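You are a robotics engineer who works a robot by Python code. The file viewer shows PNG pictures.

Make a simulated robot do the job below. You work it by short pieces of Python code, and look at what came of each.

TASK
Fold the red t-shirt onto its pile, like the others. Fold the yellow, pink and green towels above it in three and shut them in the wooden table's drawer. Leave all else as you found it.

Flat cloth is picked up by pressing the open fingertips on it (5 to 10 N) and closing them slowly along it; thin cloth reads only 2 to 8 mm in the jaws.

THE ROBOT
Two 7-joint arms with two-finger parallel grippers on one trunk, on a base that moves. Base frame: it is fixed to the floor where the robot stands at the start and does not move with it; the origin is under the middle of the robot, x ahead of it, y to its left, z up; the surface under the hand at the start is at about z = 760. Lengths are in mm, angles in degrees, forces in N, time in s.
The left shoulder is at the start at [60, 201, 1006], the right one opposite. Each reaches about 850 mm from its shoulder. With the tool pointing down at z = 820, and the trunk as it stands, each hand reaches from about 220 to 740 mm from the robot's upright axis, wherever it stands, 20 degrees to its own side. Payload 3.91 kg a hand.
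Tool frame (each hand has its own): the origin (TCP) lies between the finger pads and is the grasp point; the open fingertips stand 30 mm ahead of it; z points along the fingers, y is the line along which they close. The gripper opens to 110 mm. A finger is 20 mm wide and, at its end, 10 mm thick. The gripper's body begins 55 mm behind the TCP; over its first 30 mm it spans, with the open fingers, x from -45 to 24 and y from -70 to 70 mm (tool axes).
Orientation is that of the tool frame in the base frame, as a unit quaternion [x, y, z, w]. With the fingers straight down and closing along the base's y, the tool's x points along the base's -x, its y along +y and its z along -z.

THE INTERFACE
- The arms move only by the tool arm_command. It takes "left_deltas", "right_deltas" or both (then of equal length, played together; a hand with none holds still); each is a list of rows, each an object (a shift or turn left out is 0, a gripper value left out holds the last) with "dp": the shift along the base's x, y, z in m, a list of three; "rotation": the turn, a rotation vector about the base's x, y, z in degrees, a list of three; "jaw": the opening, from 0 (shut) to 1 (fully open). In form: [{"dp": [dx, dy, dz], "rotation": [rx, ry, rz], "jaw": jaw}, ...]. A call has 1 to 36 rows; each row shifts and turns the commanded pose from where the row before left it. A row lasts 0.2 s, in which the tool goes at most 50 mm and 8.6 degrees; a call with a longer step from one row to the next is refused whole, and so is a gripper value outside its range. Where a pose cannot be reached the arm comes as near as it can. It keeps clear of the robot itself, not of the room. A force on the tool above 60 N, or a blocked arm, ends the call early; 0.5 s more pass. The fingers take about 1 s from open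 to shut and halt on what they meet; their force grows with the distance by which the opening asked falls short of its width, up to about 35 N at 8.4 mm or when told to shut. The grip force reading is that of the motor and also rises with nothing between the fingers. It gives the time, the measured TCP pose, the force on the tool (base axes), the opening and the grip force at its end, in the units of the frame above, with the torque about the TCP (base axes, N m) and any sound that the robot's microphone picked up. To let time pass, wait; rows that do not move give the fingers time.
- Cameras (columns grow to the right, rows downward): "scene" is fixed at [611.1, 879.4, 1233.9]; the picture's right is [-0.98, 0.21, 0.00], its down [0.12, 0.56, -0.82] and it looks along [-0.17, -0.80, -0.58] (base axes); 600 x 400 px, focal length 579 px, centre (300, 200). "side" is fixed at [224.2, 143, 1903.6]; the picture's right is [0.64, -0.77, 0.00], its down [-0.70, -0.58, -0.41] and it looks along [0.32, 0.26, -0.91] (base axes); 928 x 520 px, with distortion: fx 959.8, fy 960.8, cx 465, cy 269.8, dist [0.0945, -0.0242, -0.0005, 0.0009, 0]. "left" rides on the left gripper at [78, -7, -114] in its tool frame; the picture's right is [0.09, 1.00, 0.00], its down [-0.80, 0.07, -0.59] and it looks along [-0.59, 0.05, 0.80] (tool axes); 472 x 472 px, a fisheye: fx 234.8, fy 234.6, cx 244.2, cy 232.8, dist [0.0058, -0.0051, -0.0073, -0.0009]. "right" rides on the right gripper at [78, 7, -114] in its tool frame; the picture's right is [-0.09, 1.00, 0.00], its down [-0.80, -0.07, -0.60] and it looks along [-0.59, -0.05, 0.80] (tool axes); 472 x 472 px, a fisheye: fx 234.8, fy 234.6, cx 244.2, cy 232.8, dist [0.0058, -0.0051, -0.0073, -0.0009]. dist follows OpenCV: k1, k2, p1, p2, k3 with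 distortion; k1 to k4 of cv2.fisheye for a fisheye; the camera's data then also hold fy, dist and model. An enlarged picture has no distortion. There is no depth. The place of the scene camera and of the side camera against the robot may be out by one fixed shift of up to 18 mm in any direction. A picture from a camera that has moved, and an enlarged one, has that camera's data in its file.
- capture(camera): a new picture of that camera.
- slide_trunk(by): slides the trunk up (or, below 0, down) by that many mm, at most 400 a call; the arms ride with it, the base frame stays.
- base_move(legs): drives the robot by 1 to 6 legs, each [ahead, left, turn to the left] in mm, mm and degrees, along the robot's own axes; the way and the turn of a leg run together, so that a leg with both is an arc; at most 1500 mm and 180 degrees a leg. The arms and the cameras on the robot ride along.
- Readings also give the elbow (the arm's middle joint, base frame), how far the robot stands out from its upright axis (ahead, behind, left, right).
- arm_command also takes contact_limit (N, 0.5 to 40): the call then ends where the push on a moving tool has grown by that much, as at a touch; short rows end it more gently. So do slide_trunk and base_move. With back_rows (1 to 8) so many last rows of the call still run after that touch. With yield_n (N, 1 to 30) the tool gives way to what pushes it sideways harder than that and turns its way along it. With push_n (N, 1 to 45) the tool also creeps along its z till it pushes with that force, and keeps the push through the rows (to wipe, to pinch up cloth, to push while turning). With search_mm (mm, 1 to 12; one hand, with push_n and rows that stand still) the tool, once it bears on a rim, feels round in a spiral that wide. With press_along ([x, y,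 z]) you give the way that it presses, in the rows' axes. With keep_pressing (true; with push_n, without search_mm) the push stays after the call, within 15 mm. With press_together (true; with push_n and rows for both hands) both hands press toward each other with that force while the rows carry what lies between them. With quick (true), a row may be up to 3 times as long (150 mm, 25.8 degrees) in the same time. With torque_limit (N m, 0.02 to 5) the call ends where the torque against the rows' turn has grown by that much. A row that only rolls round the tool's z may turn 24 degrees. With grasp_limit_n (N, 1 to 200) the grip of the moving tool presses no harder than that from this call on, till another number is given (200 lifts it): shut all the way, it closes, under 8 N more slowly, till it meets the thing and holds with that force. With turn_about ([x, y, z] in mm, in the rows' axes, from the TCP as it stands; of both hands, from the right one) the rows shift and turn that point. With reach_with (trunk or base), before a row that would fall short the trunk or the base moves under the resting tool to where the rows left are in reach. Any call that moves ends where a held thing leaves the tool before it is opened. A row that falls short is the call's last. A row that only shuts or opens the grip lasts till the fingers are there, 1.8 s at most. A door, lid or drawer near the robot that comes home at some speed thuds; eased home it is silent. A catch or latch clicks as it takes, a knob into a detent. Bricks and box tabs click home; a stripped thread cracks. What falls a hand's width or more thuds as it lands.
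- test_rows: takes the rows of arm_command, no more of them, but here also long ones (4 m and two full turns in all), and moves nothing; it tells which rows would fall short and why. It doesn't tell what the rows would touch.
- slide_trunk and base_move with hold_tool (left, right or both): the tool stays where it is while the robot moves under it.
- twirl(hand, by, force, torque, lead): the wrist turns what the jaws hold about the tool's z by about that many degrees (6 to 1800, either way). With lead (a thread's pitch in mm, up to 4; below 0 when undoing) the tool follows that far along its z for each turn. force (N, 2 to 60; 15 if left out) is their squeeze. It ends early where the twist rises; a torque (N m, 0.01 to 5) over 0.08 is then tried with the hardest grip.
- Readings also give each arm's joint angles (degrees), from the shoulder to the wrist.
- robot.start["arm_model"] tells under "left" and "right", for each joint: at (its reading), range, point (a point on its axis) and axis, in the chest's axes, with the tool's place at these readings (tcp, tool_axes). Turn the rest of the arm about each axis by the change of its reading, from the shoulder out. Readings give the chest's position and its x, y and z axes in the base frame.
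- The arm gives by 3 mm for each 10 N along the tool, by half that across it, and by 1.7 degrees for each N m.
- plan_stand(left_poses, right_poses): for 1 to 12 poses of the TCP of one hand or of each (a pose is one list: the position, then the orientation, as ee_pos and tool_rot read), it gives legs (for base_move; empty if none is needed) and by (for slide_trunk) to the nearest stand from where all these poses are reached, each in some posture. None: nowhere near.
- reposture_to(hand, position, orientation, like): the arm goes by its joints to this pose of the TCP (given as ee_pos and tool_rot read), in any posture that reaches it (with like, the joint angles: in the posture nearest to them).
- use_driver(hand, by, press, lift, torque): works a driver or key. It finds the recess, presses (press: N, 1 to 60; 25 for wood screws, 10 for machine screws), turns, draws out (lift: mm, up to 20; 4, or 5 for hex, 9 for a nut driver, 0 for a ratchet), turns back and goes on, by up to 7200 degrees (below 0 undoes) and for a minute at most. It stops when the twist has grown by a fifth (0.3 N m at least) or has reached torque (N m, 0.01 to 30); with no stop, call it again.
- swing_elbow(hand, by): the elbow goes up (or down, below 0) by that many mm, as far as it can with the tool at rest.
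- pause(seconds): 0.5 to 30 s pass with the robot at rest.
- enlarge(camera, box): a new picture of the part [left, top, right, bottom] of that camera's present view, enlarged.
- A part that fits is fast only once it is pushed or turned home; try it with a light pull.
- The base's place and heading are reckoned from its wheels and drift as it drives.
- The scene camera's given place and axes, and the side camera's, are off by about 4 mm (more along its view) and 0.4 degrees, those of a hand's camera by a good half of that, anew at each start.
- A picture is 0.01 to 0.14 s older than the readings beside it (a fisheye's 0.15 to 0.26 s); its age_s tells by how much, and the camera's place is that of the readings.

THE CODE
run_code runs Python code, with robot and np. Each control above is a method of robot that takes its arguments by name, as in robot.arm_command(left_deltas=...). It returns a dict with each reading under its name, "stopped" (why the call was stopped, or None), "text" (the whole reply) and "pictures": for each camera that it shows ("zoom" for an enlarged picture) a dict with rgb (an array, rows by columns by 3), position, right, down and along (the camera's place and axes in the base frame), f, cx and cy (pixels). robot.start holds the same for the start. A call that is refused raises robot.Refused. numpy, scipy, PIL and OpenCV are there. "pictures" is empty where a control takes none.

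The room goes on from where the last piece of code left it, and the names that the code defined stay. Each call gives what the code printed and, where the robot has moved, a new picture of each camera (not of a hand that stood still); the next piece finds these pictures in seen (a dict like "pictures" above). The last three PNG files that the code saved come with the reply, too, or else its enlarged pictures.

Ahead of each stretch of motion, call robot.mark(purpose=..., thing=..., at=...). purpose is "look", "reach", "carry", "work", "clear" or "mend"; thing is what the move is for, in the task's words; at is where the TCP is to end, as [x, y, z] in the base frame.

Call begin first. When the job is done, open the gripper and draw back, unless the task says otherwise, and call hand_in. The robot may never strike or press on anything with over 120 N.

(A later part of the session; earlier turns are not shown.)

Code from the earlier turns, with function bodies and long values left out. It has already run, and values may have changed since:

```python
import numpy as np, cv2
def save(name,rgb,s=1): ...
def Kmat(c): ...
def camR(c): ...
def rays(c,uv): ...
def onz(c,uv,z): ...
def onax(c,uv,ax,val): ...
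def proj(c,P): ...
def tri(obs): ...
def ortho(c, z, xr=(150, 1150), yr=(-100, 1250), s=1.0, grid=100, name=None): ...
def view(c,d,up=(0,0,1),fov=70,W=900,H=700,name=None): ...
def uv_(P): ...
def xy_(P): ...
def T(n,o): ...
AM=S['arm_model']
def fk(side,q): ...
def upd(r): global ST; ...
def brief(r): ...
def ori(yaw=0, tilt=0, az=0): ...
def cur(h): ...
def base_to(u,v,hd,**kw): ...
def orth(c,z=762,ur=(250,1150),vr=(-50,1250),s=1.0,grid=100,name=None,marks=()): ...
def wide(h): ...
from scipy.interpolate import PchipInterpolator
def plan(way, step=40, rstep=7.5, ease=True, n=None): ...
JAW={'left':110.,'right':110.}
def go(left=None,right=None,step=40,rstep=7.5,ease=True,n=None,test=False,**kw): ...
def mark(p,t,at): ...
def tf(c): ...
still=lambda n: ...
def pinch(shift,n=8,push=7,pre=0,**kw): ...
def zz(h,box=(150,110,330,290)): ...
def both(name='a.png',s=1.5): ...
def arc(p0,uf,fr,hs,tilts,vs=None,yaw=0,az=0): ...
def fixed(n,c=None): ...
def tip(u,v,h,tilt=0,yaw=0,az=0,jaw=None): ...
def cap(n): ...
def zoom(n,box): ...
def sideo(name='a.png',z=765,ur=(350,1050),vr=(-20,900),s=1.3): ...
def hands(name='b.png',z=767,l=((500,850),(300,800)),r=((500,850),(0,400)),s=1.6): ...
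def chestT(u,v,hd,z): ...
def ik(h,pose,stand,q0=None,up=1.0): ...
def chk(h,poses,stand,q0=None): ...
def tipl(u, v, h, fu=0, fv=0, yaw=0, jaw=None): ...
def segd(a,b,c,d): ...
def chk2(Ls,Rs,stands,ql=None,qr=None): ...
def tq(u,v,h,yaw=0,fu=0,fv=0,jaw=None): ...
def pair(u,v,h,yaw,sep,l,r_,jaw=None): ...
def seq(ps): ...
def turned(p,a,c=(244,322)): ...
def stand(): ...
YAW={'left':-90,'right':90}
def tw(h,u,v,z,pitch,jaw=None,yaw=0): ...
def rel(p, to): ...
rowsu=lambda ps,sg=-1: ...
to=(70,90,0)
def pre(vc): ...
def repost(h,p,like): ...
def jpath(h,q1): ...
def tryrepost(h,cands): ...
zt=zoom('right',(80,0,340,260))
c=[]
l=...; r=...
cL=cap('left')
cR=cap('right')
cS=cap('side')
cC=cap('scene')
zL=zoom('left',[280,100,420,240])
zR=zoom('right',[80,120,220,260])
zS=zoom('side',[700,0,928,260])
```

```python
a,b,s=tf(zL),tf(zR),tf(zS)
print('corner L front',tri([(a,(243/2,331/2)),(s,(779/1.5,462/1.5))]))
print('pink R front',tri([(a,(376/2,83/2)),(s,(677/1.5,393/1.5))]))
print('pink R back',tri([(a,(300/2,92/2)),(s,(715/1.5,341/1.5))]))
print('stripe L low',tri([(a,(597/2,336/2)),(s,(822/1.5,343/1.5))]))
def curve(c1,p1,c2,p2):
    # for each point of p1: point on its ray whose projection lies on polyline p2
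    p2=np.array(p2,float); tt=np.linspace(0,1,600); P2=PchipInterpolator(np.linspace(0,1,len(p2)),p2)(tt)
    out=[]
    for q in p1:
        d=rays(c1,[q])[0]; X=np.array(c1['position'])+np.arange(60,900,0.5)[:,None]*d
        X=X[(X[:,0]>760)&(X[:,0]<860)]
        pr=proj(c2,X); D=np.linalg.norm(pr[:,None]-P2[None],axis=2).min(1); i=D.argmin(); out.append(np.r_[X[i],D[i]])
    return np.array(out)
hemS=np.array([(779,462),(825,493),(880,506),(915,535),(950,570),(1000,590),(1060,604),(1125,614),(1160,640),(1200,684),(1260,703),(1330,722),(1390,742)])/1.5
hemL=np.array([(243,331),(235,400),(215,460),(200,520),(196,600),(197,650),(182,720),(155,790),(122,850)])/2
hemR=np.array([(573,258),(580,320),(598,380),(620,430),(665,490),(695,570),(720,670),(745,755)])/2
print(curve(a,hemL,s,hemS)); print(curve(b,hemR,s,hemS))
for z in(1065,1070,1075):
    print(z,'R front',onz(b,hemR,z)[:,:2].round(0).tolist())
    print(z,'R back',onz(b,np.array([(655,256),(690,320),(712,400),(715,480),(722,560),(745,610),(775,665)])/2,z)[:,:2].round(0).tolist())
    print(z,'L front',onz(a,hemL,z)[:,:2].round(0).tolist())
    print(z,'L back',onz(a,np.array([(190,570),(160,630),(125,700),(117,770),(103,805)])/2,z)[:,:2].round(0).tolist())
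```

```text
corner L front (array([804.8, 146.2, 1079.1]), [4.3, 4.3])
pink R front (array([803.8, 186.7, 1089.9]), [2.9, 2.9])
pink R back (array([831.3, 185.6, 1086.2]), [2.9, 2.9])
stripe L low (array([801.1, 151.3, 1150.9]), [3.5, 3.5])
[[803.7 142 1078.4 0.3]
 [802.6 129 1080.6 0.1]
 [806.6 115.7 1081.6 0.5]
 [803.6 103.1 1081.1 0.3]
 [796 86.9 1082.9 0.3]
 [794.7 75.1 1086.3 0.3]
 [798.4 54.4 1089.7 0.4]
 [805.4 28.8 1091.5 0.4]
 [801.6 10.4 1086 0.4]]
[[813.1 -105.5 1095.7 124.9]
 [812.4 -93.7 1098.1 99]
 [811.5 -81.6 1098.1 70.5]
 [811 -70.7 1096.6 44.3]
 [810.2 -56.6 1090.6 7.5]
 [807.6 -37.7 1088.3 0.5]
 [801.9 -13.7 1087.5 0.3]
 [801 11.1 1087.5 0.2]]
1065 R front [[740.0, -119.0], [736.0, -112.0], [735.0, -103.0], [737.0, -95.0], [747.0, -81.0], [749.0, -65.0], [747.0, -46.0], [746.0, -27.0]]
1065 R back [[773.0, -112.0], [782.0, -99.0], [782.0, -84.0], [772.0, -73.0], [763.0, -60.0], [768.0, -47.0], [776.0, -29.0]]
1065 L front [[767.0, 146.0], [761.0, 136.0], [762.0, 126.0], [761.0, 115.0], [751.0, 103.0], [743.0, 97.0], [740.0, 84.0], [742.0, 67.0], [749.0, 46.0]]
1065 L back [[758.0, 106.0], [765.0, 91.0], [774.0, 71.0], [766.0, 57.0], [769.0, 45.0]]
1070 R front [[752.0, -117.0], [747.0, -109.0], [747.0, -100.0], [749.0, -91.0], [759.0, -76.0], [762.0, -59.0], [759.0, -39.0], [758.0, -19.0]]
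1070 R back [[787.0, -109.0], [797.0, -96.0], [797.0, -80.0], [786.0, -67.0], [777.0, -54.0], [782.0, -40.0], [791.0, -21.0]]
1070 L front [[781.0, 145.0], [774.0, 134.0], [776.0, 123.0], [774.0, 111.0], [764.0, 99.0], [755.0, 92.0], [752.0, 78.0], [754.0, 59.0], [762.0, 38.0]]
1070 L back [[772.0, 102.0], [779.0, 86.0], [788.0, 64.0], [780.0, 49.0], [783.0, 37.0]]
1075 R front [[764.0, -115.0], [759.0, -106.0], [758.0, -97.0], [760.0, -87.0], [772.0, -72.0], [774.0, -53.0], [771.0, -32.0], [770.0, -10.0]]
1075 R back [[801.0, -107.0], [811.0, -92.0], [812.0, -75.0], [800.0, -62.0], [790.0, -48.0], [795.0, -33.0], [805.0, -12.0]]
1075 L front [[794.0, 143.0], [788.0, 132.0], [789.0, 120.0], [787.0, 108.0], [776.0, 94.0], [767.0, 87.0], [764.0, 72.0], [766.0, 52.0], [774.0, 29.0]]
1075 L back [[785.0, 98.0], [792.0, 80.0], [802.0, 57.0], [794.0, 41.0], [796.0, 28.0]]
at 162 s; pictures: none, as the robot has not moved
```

```python
y0L,y0R=zL,zR
l=tw('left',768,103,1042,128,32); r_=tw('right',768,-66,1042,128,32)
go([l],[r_],test=True)
mark('reach','yellow towel',l[0])
r=go([l],[r_])
both('a.png',1.8)
```

```text
7 rows: every row is in reach
t 164.9 stopped None
  left uv [743.7 102.9 1023.4] F [0.6 -0.3 -1.1] w 31.0 gf 0.0 elb [449.9 230.2 1153] q [-13 82 0 72 -2 -100 -114]
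  right uv [745 -65.6 1024.2] F [-0.3 0.4 0.1] w 33.2 gf 0.1 elb [445.7 -110.9 1178] q [-7 75 -12 80 -2 -102 -99]
  base uv [61.5 90.8] hd -0.3 chest z 1085.1
  | left joints allow a turn about the tool's z of: [90.0, -320.0] / right joints allow a turn about the tool's z of: [310.0, -120.0]
at 165 s; pictures: scene, right, left, side, a.png
```

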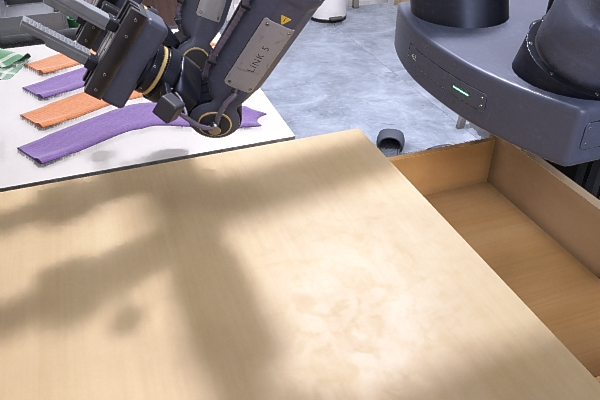

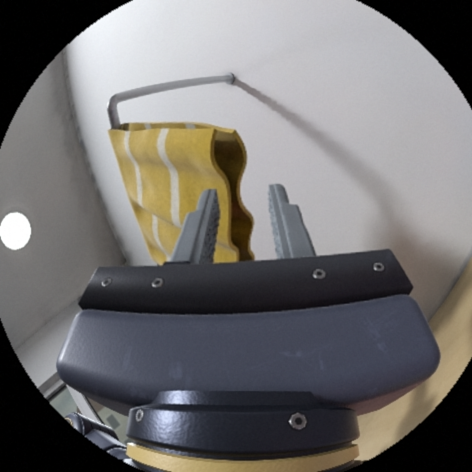

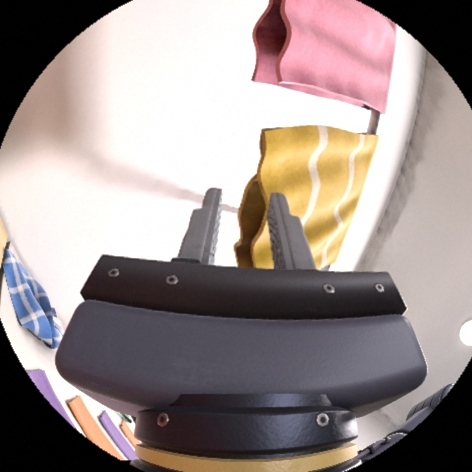

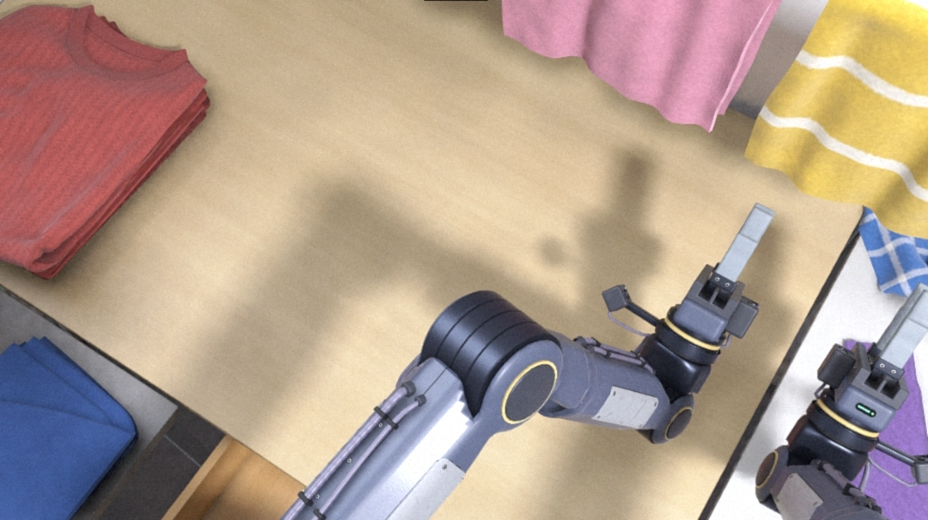

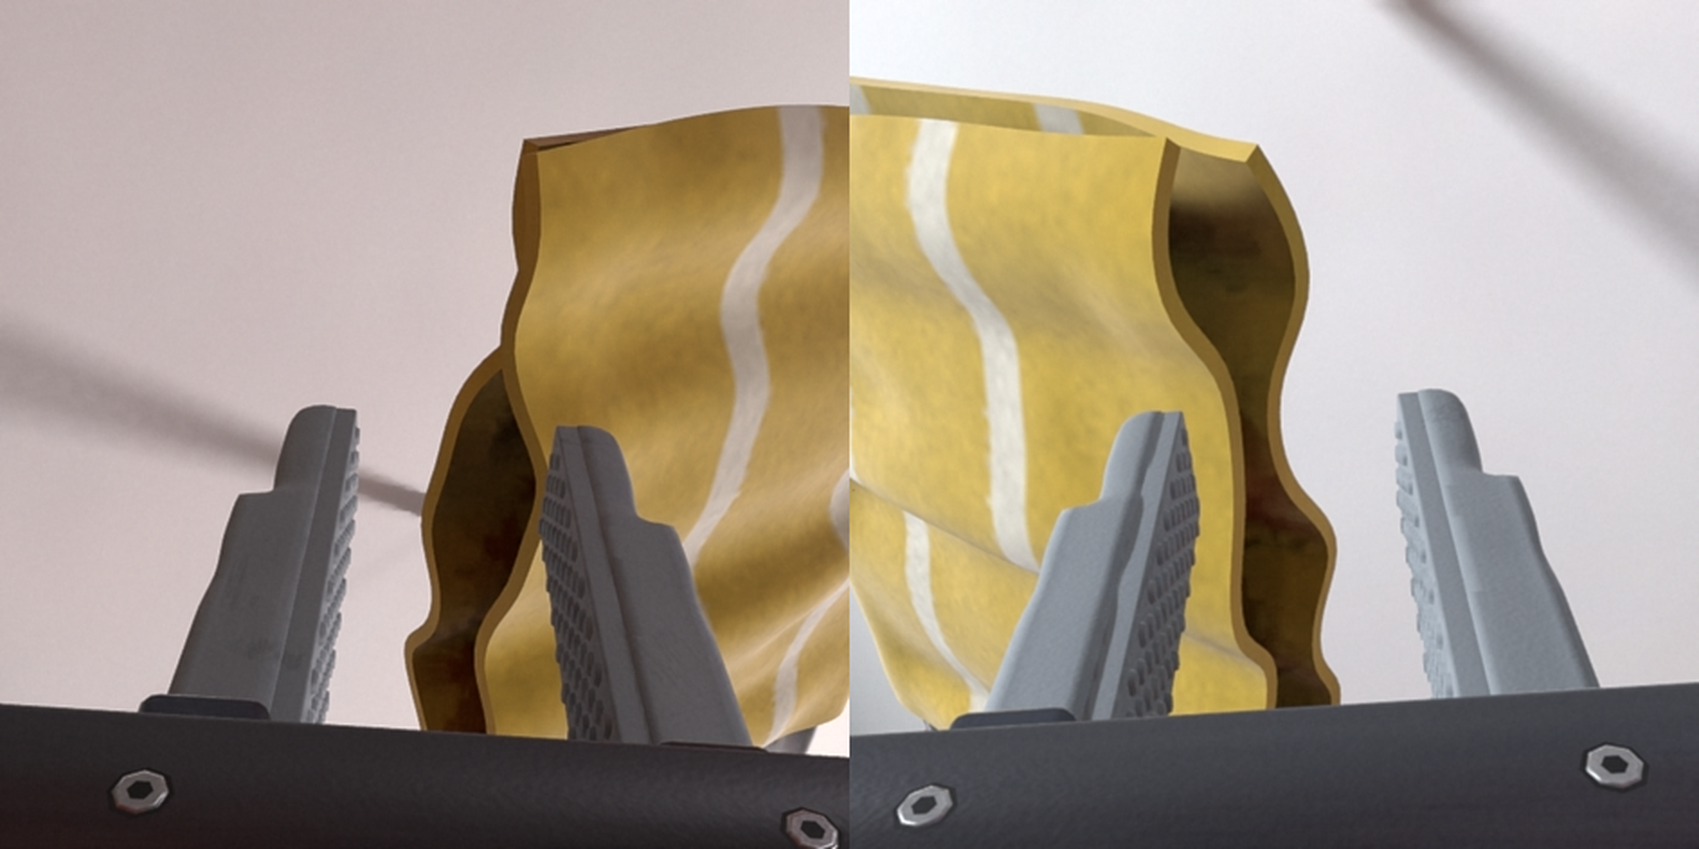

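```python
y1L=zoom('left',[200,110,320,230]); y1R=zoom('right',[170,110,290,230])
save('a.png',y1L['rgb'],2); save('b.png',y1R['rgb'],2)
```

```text
at 165 s; pictures: a.png, b.png
```

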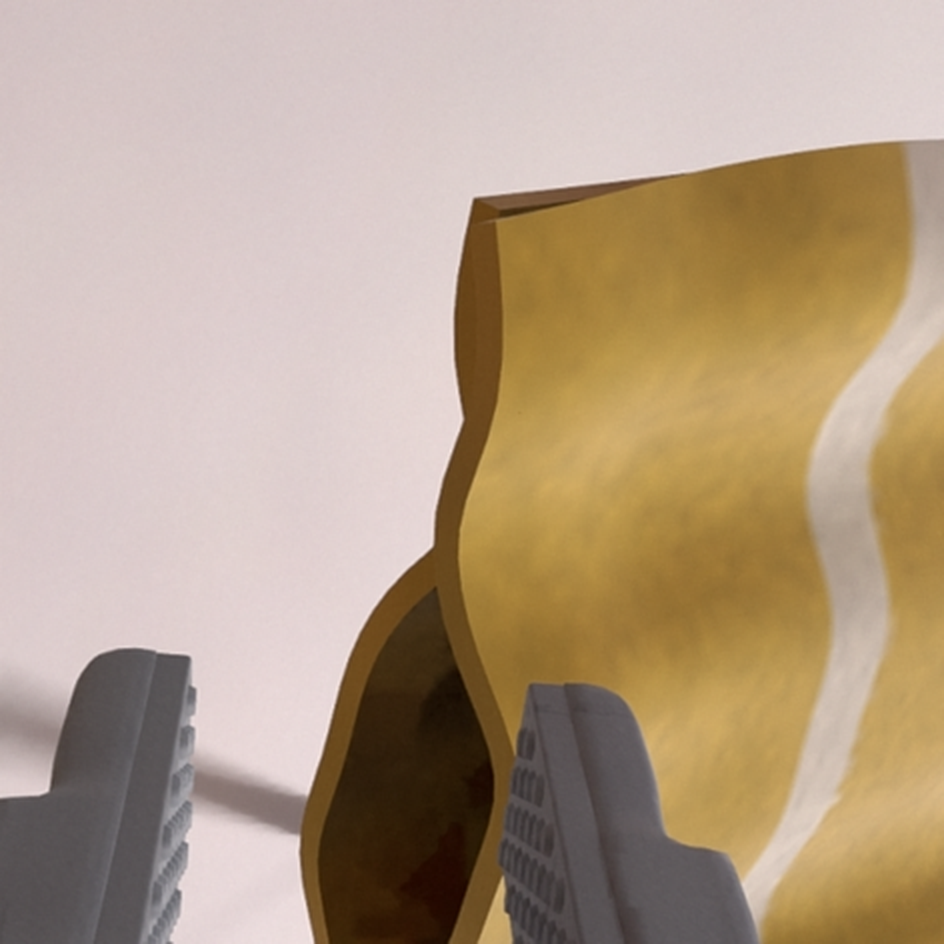

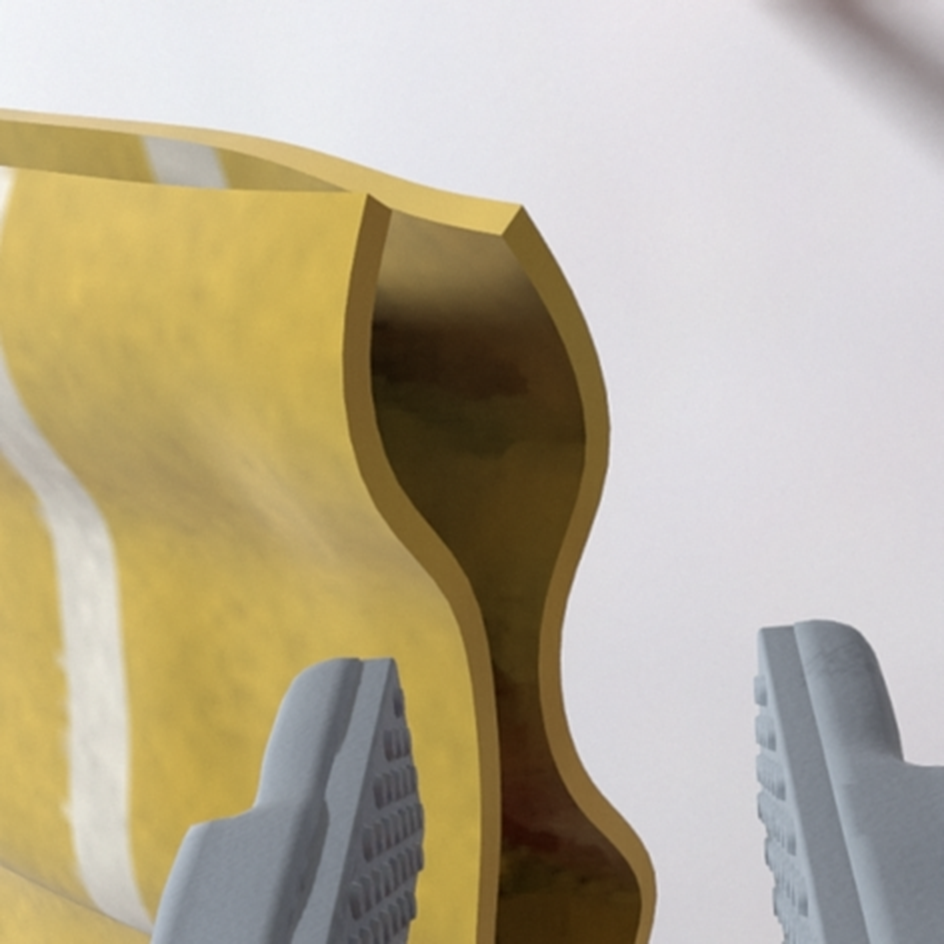

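```python
a0,b0,a1,b1=tf(y0L),tf(y0R),tf(y1L),tf(y1R)
print('R front corner',tri([(b0,(573/2,257/2)),(b1,(368/2,193/2))]))
print('R back corner',tri([(b0,(655/2,255/2)),(b1,(522/2,205/2))]))
print('L front corner',tri([(a0,(246/2,331/2)),(a1,(496/2,222/2))]))
np.set_printoptions(linewidth=150)
Rf1=np.array([(380,200),(362,290),(358,380),(378,470),(420,535),(465,590),(486,680),(490,800),(488,930)])/2
Rb1=np.array([(512,220),(560,300),(595,400),(590,490),(560,580),(551,680),(570,780),(625,845),(647,900)])/2
Rf0=np.array([(577,260),(584,320),(600,380),(622,430),(665,485),(695,560),(720,660),(745,750)])/2
Rb0=np.array([(652,260),(685,320),(710,400),(712,480),(720,560),(742,610),(772,665)])/2
print('R front');print(curve(b1,Rf1,b0,Rf0)); print('R back');print(curve(b1,Rb1,b0,Rb0))
Lf1=np.array([(487,223),(490,330),(482,410),(458,480),(447,550),(458,620),(485,690),(503,770),(495,850),(468,930)])/2
Lb1=np.array([(435,568),(385,620),(350,690),(325,780),(311,850),(317,930)])/2
Lf0=np.array([(243,331),(233,400),(214,460),(199,520),(194,590),(194,650),(180,720),(153,785),(120,845)])/2
Lb0=np.array([(190,575),(162,630),(126,705),(120,770),(106,805)])/2
print('L front');print(curve(a1,Lf1,a0,Lf0)); print('L back');print(curve(a1,Lb1,a0,Lb0))
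for z in (1080,1085,1090): print(z,'L back outer',onz(a1,np.array([(475,200),(457,300),(455,350),(464,415)])/2,z)[:,:2].round(0).tolist())
```

```text
R front corner (array([791.7, -109.6, 1086.7]), [0.0, 0.0])
R back corner (array([804.7, -106.2, 1076.1]), [0.0, 0.0])
L front corner (array([787.2, 144, 1073]), [0.1, 0.1])
R front
[[ 793.7 -108.4 1087.     0. ]
 [ 788.9 -100.1 1087.1    0.2]
 [ 785.6  -91.3 1086.5    0.2]
 [ 785.6  -81.1 1085.8    0.1]
 [ 789.7  -71.9 1084.7    0.3]
 [ 795.6  -62.6 1084.3    0.1]
 [ 795.9  -50.2 1083.     0.2]
 [ 793.   -33.8 1082.5    0.2]
 [ 787.9  -15.6 1081.4    0.2]]
R back
[[ 802.6 -105.1 1075.9    0.2]
 [ 809.3  -95.  1075.7    0. ]
 [ 814.5  -81.8 1075.9    0.2]
 [ 813.1  -70.8 1076.8    0.2]
 [ 806.2  -61.1 1077.5    0.2]
 [ 805.7  -46.5 1080.4    0.1]
 [ 807.9  -29.8 1080.9    0.2]
 [ 822.6   -9.8 1083.9    0.1]
 [ 824.8    1.2 1082.1    3.3]]
L front
[[ 788.3  143.7 1072.8    0.1]
 [ 787.2  133.1 1074.2    0.1]
 [ 786.7  124.7 1074.2    0.3]
 [ 790.2  115.4 1075.3    0.2]
 [ 791.7  106.1 1076.4    0.2]
 [ 789.1   97.9 1077.3    0. ]
 [ 782.5   91.3 1077.1    0.1]
 [ 779.5   80.9 1079.5    0.1]
 [ 780.5   67.7 1081.5    0.1]
 [ 784.2   52.  1082.8    0.2]]
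L back
[[ 802.    98.3 1084.6   18.5]
 [ 811.5   86.9 1085.4    0.1]
 [ 817.6   73.3 1085.5    0.1]
 [ 817.3   59.4 1082.1    0. ]
 [ 818.3   46.6 1081.5    0.1]
 [ 819.    29.8 1084.7    0.1]]
1080 L back outer [[798.0, 144.0], [799.0, 133.0], [798.0, 127.0], [796.0, 121.0]]
1085 L back outer [[804.0, 142.0], [804.0, 131.0], [804.0, 125.0], [801.0, 118.0]]
1090 L back outer [[809.0, 141.0], [810.0, 129.0], [809.0, 123.0], [806.0, 116.0]]
at 165 s; pictures: none, as the robot has not moved
```

```python
L=[tw('left',787.6,110,1077,128),tw('left',787,110,1090,128),tw('left',784.5,110,1100.6,128)]
R_=[tw('right',790,-77,1079,128),tw('right',791,-77,1096,128),tw('right',791,-77,1110.6,128)]
go(L,R_,step=12,test=True)
mark('reach','yellow towel',L[-1][0])
r=go(L,R_,step=12)
both('a.png',1.8)
```

```text
8 rows: every row is in reach
t 167.3 stopped None
  left uv [ 761.2  110.7 1082. ] F [ 0.6 -0.1 -1. ] w 31.0 gf 0.1 elb [ 441.8  246.3 1192. ] q [ -13.   75.    2.   73.   -2.  -94. -116.]
  right uv [ 767.3  -77.  1091.7] F [0.2 0.3 0.2] w 32.0 gf 0.0 elb [ 429.5 -120.  1223. ] q [ -8.  67. -13.  80.  -3. -94. -98.]
  base uv [61.6 90.8] hd -0.3 chest z 1085.0
  | left joints allow a turn about the tool's z of: [100.0, -330.0] / right joints allow a turn about the tool's z of: [320.0, -120.0]
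at 167 s; pictures: scene, right, left, side, a.png
```

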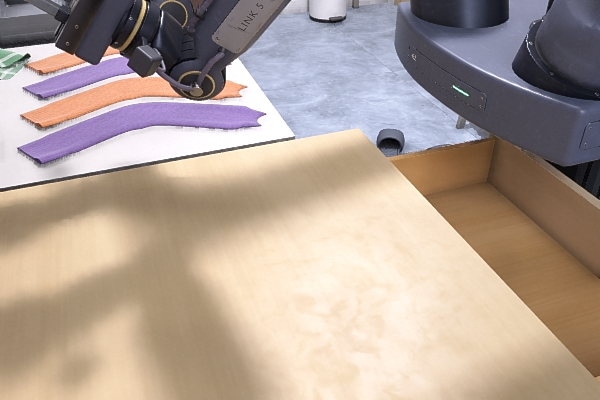

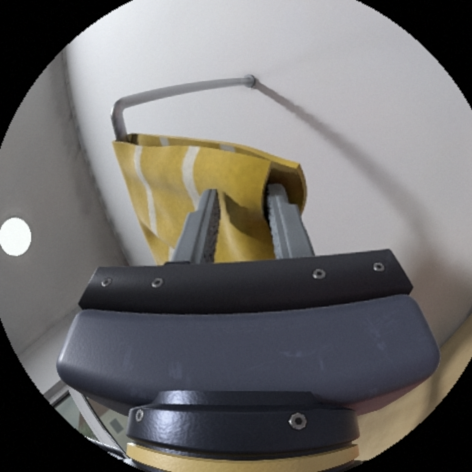

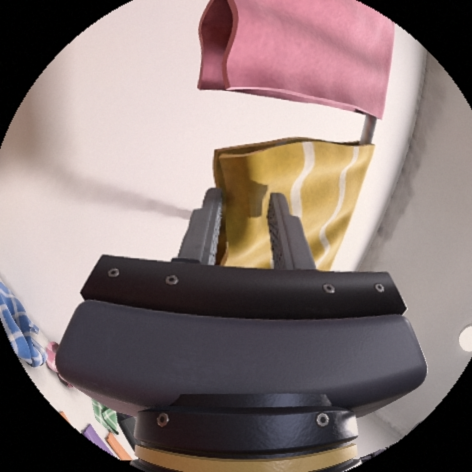

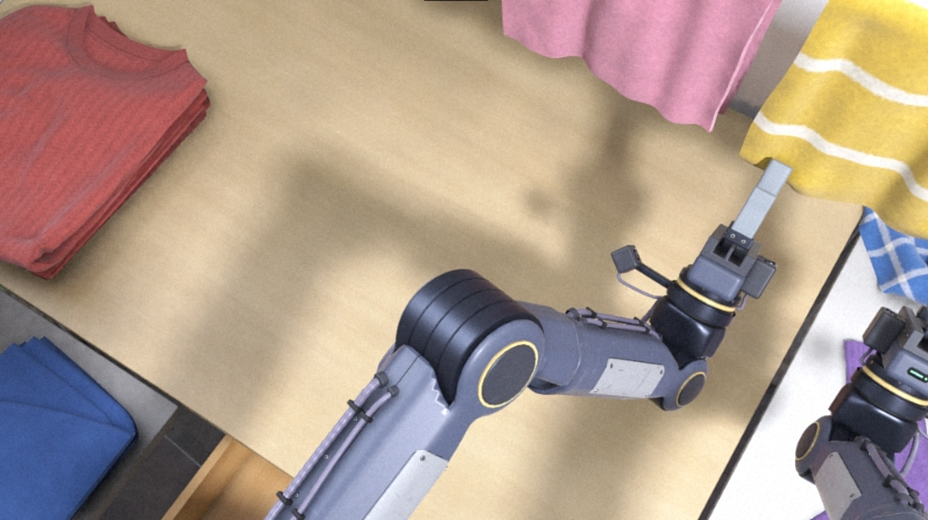

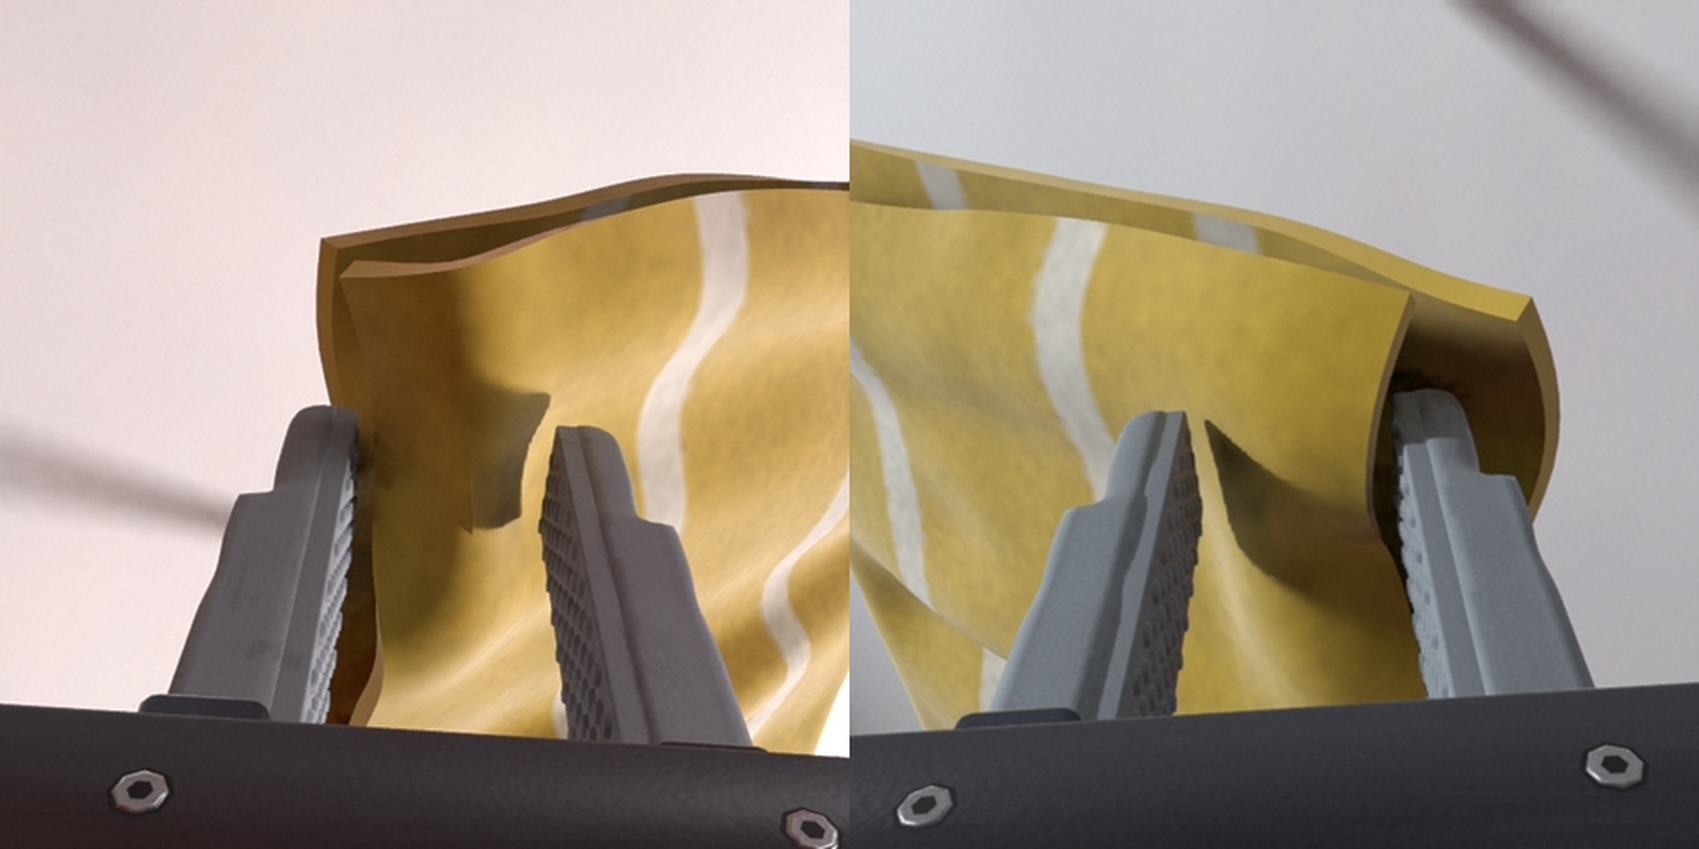

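```python
z2=zoom('left',[185,150,285,250]); save('a.png',z2['rgb'],2)
z3=zoom('side',[720,110,860,230]); save('b.png',z3['rgb'],1.3)
```

```text
at 168 s; pictures: a.png, b.png
```

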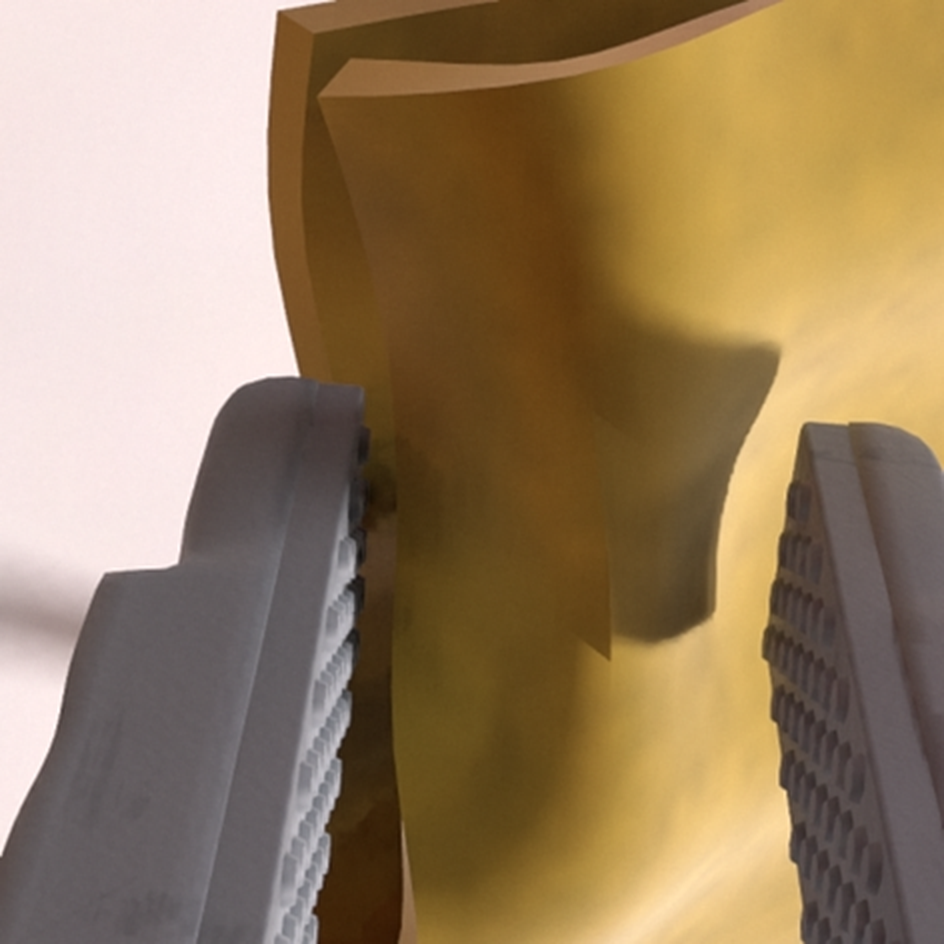

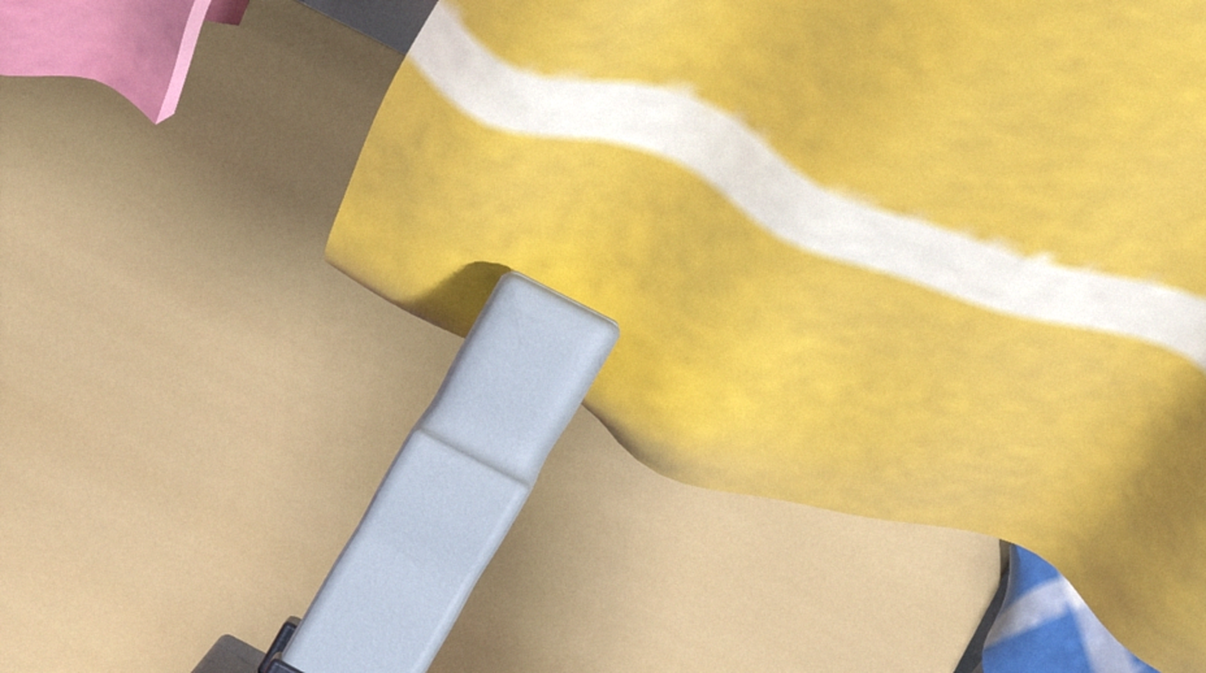

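```python
L=[tw('left',776,110,1099,128,0)]; R_=[tw('right',783,-77,1109,128,0)]
mark('reach','yellow towel',L[-1][0])
out,J=plan({'left':L,'right':R_},ease=False,n=5)
for k in out: out[k]+= [{'dp':[0,0,0],'jaw':0.}]*2
r=brief(robot.arm_command(**out)); JAW.update(J)
both('a.png',1.8)
```

```text
t 169.8 stopped None
  left uv [ 753.1  109.2 1081.1] F [ 0.8 -0.3 -0.6] w 6.8 gf 29.8 elb [ 440.7  245.4 1195. ] q [ -14.   75.    2.   75.   -2.  -96. -116.]
  right uv [ 759.   -77.2 1090.8] F [0.  0.4 0.2] w 4.8 gf 6.9 elb [ 428.5 -119.9 1226. ] q [ -8.  67. -13.  82.  -3. -96. -98.]
  base uv [61.6 90.8] hd -0.3 chest z 1085.0
  | left joints allow a turn about the tool's z of: [100.0, -330.0] / right joints allow a turn about the tool's z of: [320.0, -130.0]
at 170 s; pictures: scene, right, left, side, a.png
```

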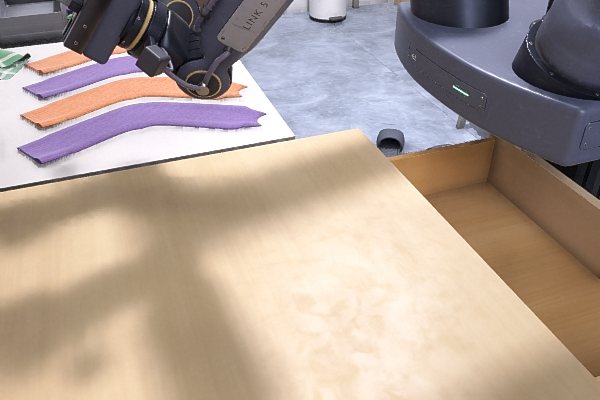

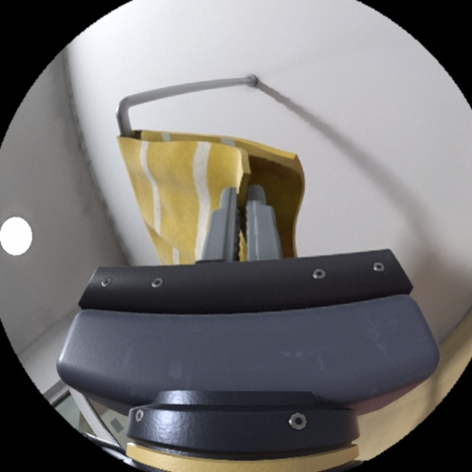

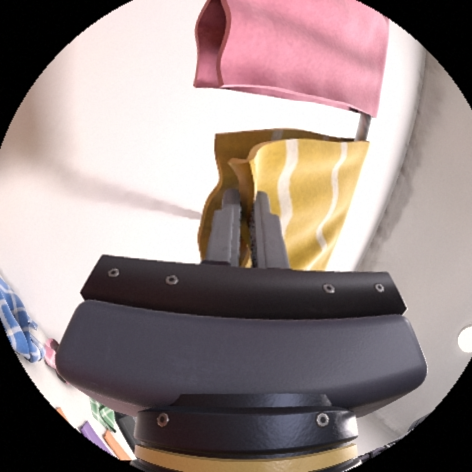

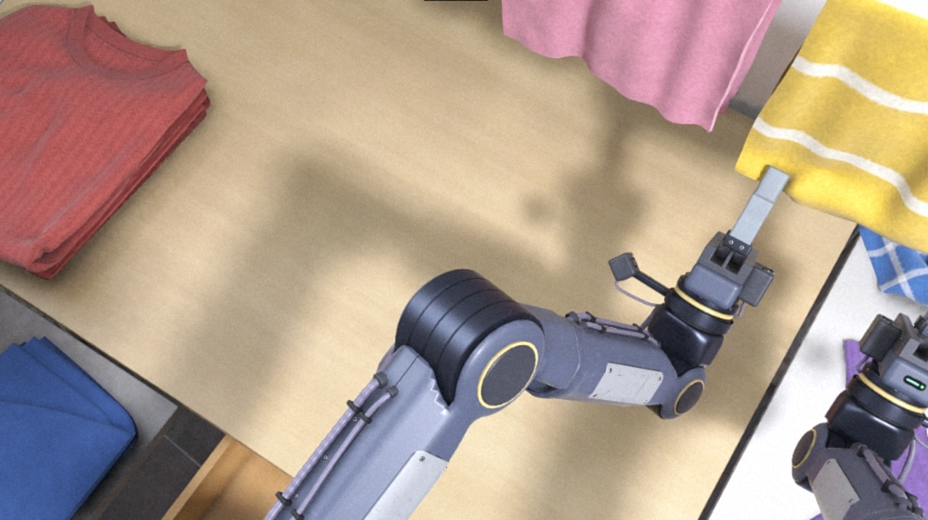

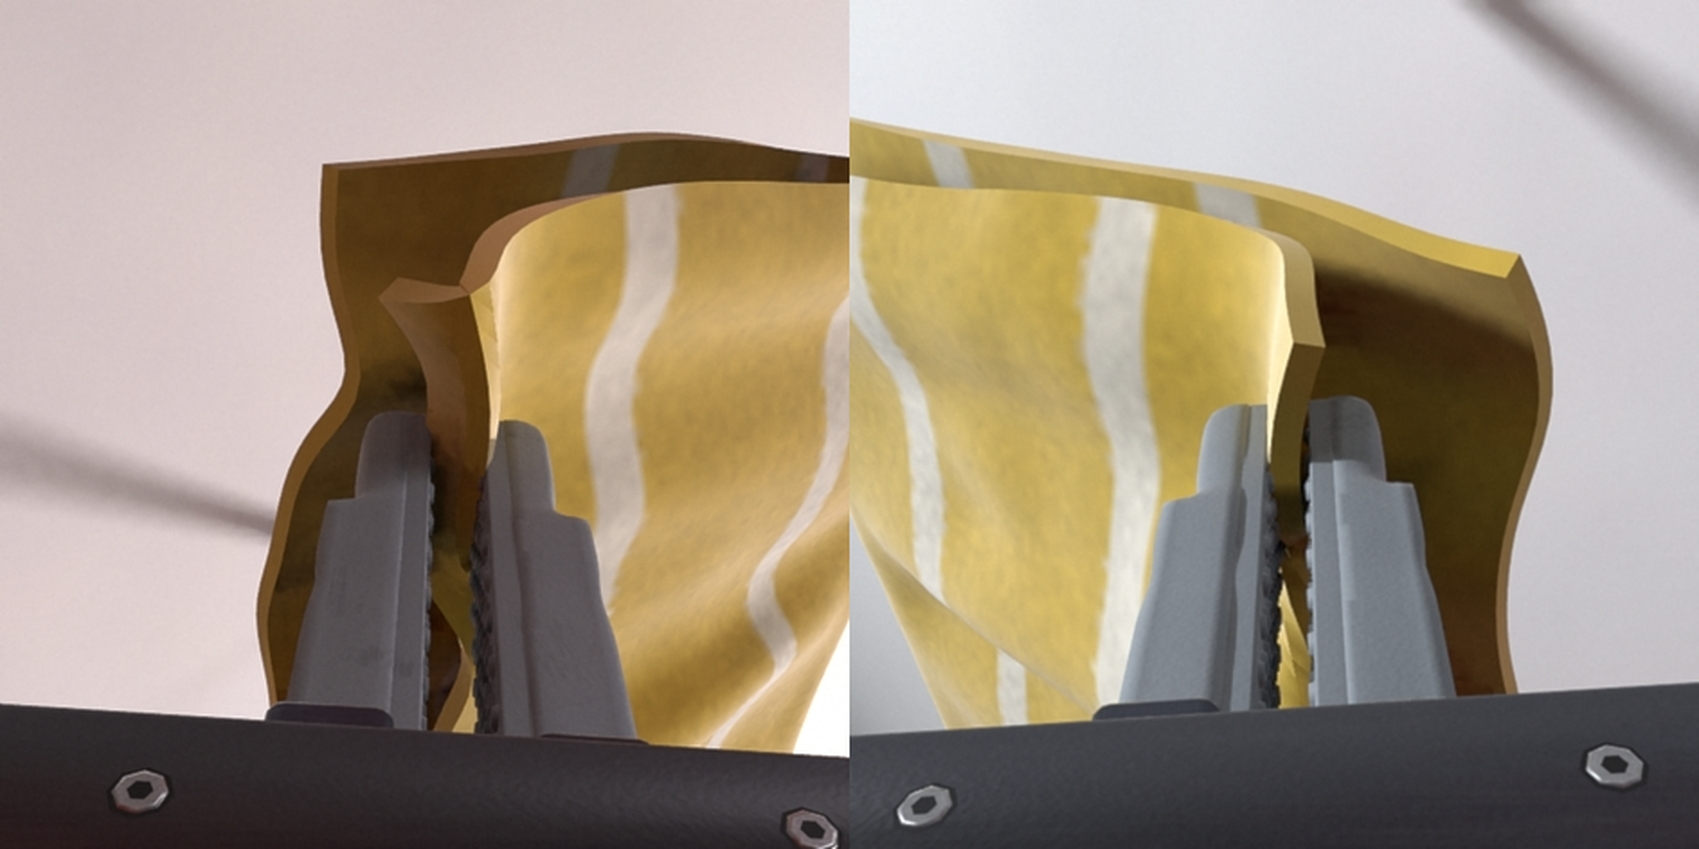

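```python
def tp(pts,vl,vr): return [tw('left',u,vl,z,p) for u,z,p in pts],[tw('right',u,vr,z,p) for u,z,p in pts]
for pts in ([(650,1180,110),(530,1290,92),(450,1370,80)],[(650,1180,110),(530,1270,92),(440,1330,85)],[(650,1180,110),(530,1290,85),(450,1370,60)]):
    L,R_=tp(pts,112,-77); go(L,R_,test=True)
```

```text
13 rows: left hand would fall short: row 12, 13 (row 12: joint 7 at its end (1 is at the shoulder); short by 31.0 mm and 3.0 degrees; another posture of the arm reaches the last pose; with reach_with the robot looks for a place from which the rows are in reach)
12 rows: every row is in reach
13 rows: left hand would fall short: row 10, 11, 12, 13 (row 10: joint 7 at its end (1 is at the shoulder); short by 11.0 mm and 2.0 degrees; another posture of the arm reaches the last pose; with reach_with the robot looks for a place from which the rows are in reach)
at 171 s; pictures: scene, side
```

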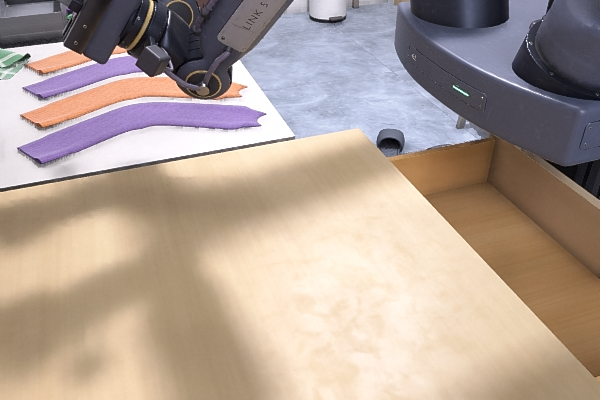

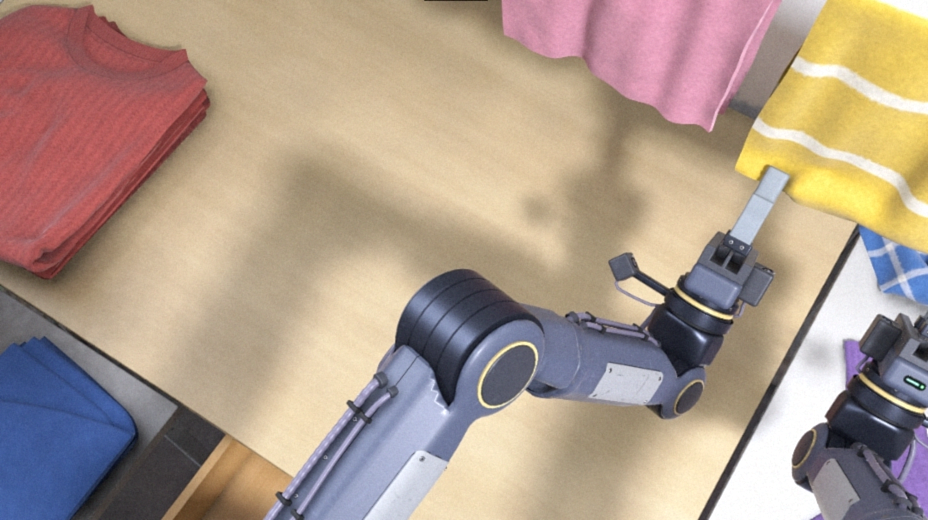

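```python
print(AM['left']['range']); print(AM['right']['range'])
def dense(pts,n=3):
    P=np.array(pts,float); t=np.arange(len(P)); return PchipInterpolator(t,P)(np.linspace(0,len(P)-1,(len(P)-1)*n+1))
st0=stand()
pts=dense([(780,1104,128),(650,1180,110),(530,1270,92),(440,1330,85)],2)
L,R_=tp(pts,112,-77); ql,qr=chk2(L,R_,st0)
st1=(20,279,0,1085)
print('lay')
pts=dense([(400,1330,85),(560,1300,75),(700,1240,60),(600,1100,50),(480,980,35),(400,900,10),(450,850,-20),(535,785,-50)],2)
L,R_=tp(pts,279+94+20,279-94+20); chk2(L,R_,st1,ql,qr)
```

```text
[[-129.0, 129.0], [-84.0, 118.0], [-147.0, 147.0], [2.0, 152.0], [-164.0, 164.0], [-115.0, 115.0], [-172.0, 172.0]]
[[-129.0, 129.0], [-84.0, 118.0], [-147.0, 147.0], [2.0, 152.0], [-164.0, 164.0], [-115.0, 115.0], [-172.0, 172.0]]
err 0 0 gap 189 (np.int64(2), np.int64(2)) Lelb [ 439.  247. 1193.] Lwr [595. 112. 959.] Relb [ 429. -118. 1220.] Rwr [595. -77. 959.] qL [ -13.   75.    2.   73.   -2.  -94. -116.] qR [ -8.  68. -13.  81.  -3. -95. -98.]
err 0 0 gap 189 (np.int64(2), np.int64(2)) Lelb [ 402.  270. 1273.] Lwr [ 508.  112. 1026.] Relb [ 376. -133. 1304.] Rwr [ 508.  -77. 1026.] qL [ -16.   60.    6.   97.    5.  -95. -121.] qR [ -12.   51.  -13.  105.   -2.  -93. -100.]
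err 0 0 gap 189 (np.int64(2), np.int64(2)) Lelb [ 346.  296. 1337.] Lwr [ 429.  112. 1100.] Relb [ 295. -157. 1370.] Rwr [ 429.  -77. 1100.] qL [ -19.   45.   12.  114.   17.  -91. -126.] qR [ -18.   33.  -12.  123.    2.  -84. -105.]
err 0 0 gap 189 (np.int64(2), np.int64(2)) Lelb [ 266.  332. 1388.] Lwr [ 356.  112. 1185.] Relb [ 174. -203. 1406.] Rwr [ 356.  -77. 1185.] qL [ -24.   28.   20.  123.   36.  -80. -136.] qR [ -24.   11.   -9.  133.   13.  -63. -117.]
err 0 0 gap 189 (np.int64(2), np.int64(2)) Lelb [ 190.  367. 1407.] Lwr [ 295.  112. 1262.] Relb [  69. -250. 1389.] Rwr [ 295.  -77. 1262.] qL [ -29.   14.   27.  124.   58.  -71. -150.] qR [ -28.   -9.    0.  135.   40.  -45. -142.]
err 0 0 gap 189 (np.int64(2), np.int64(2)) Lelb [ 145.  392. 1407.] Lwr [ 247.  112. 1314.] Relb [  11. -277. 1360.] Rwr [ 247.  -77. 1314.] qL [ -33.    5.   31.  122.   75.  -70. -162.] qR [ -30.  -21.    8.  132.   71.  -41. -170.]
err 0 0 gap 186 (np.int64(1), np.int64(1)) Lelb [ 120.  407. 1403.] Lwr [ 206.  112. 1350.] Relb [-101.  -26. 1327.] Rwr [ 206.  -77. 1350.] qL [ -36.   -0.   35.  119.   86.  -73. -171.] qR [  37.  -54.   39.  129.   56.   13. -136.]
lay
err 13 0 gap 183 (np.int64(1), np.int64(1)) Lelb [ -87.  567. 1367.] Lwr [ 168.  391. 1335.] Relb [-133.  258. 1277.] Rwr [ 166.  205. 1350.] qL [   5.  -29.   47.  129.   90.  -35. -171.] qR [  48.  -70.   53.  124.   59.   21. -118.]
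err 7 0 gap 187 (np.int64(1), np.int64(1)) Lelb [ -40.  491. 1402.] Lwr [ 251.  393. 1348.] Relb [ -58.  246. 1343.] Rwr [ 251.  205. 1357.] qL [  39.  -27.   63.  120.   90.  -18. -171.] qR [  61.  -57.   65.  116.   62.   14. -123.]
err 11 0 gap 187 (np.int64(1), np.int64(1)) Lelb [  35.  458. 1420.] Lwr [ 331.  394. 1347.] Relb [  25.  254. 1368.] Rwr [ 333.  205. 1361.] qL [  72.  -25.   87.  110.   90.  -12. -171.] qR [  79.  -53.   76.  105.   63.   16. -124.]
err 27 0 gap 173 (np.int64(1), np.int64(1)) Lelb [ 125.  438. 1418.] Lwr [ 422.  398. 1331.] Relb [ 127.  272. 1356.] Rwr [ 432.  205. 1365.] qL [ 107.  -28.  115.   97.   90.   -7. -171.] qR [ 100.  -56.   85.   88.   63.   27. -118.]
err 0 0 gap 35 (np.int64(0), np.int64(0)) Lelb [ 197.  306. 1350.] Lwr [ 496.  393. 1357.] Relb [ 193.  275. 1334.] Rwr [ 496.  205. 1358.] qL [ 115.  -56.   90.   78.   62.   35. -119.] qR [ 113.  -61.   88.   75.   61.   37. -112.]
err 0 0 gap 29 (np.int64(0), np.int64(0)) Lelb [ 176.  302. 1356.] Lwr [ 471.  393. 1310.] Relb [ 170.  281. 1338.] Rwr [ 471.  205. 1310.] qL [ 111.  -55.   93.   90.   64.   31. -125.] qR [ 108.  -60.   92.   87.   63.   33. -117.]
err 0 0 gap 43 (np.int64(0), np.int64(0)) Lelb [ 144.  313. 1373.] Lwr [ 420.  393. 1251.] Relb [ 133.  278. 1351.] Rwr [ 420.  205. 1251.] qL [ 105.  -51.   98.  107.   68.   22. -133.] qR [ 101.  -58.   96.  104.   67.   25. -124.]
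err 0 0 gap 60 (np.int64(0), np.int64(0)) Lelb [ 128.  325. 1382.] Lwr [ 377.  393. 1207.] Relb [ 113.  273. 1358.] Rwr [ 377.  205. 1207.] qL [ 102.  -48.  102.  118.   71.   17. -138.] qR [  97.  -56.  101.  116.   69.   21. -128.]
err 0 0 gap 59 (np.int64(0), np.int64(0)) Lelb [ 125.  324. 1382.] Lwr [ 345.  393. 1172.] Relb [ 104.  276. 1357.] Rwr [ 345.  205. 1173.] qL [ 101.  -48.  106.  126.   72.   17. -139.] qR [  95.  -56.  104.  123.   70.   22. -127.]
err 0 0 gap 31 (np.int64(0), np.int64(0)) Lelb [ 130.  301. 1368.] Lwr [ 334.  393. 1151.] Relb [ 106.  289. 1347.] Rwr [ 334.  205. 1151.] qL [ 101.  -53.  106.  130.   67.   26. -132.] qR [  95.  -59.  106.  126.   66.   30. -123.]
err 0 0 gap 5 (np.int64(0), np.int64(1)) Lelb [ 162.  279. 1345.] Lwr [ 359.  393. 1131.] Relb [ 138.  302. 1329.] Rwr [ 359.  205. 1131.] qL [ 107.  -59.  108.  126.   60.   39. -126.] qR [ 102.  -63.  109.  123.   60.   42. -118.]
err 0 0 gap 13 (np.int64(0), np.int64(0)) Lelb [ 227.  268. 1303.] Lwr [ 436.  393. 1109.] Relb [ 208.  308. 1295.] Rwr [ 436.  205. 1109.] qL [ 119.  -67.  111.  111.   52.   55. -119.] qR [ 114.  -70.  112.  108.   53.   58. -113.]
err 4 0 gap 17 (np.int64(1), np.int64(1)) Lelb [ 287.  245. 1212.] Lwr [ 526.  390. 1073.] Relb [ 284.  296. 1240.] Rwr [ 530.  205. 1071.] qL [ 128.  -83.  105.   91.   55.   80. -118.] qR [ 128.  -78.  115.   87.   48.   76. -107.]
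err 74 64 gap 4 (np.int64(1), np.int64(1)) Lelb [ 287.  245. 1212.] Lwr [ 536.  356. 1060.] Relb [ 287.  310. 1212.] Rwr [ 545.  229. 1056.] qL [ 128.  -83.  110.   86.   49.   78. -111.] qR [ 128.  -83.  114.   82.   49.   81. -105.]
err 153 146 gap 4 (np.int64(1), np.int64(1)) Lelb [ 287.  245. 1212.] Lwr [ 540.  332. 1051.] Relb [ 287.  310. 1212.] Rwr [ 546.  247. 1049.] qL [ 128.  -83.  114.   83.   44.   76. -107.] qR [ 128.  -83.  117.   80.   45.   78. -102.]
at 171 s; pictures: none, as the robot has not moved
```

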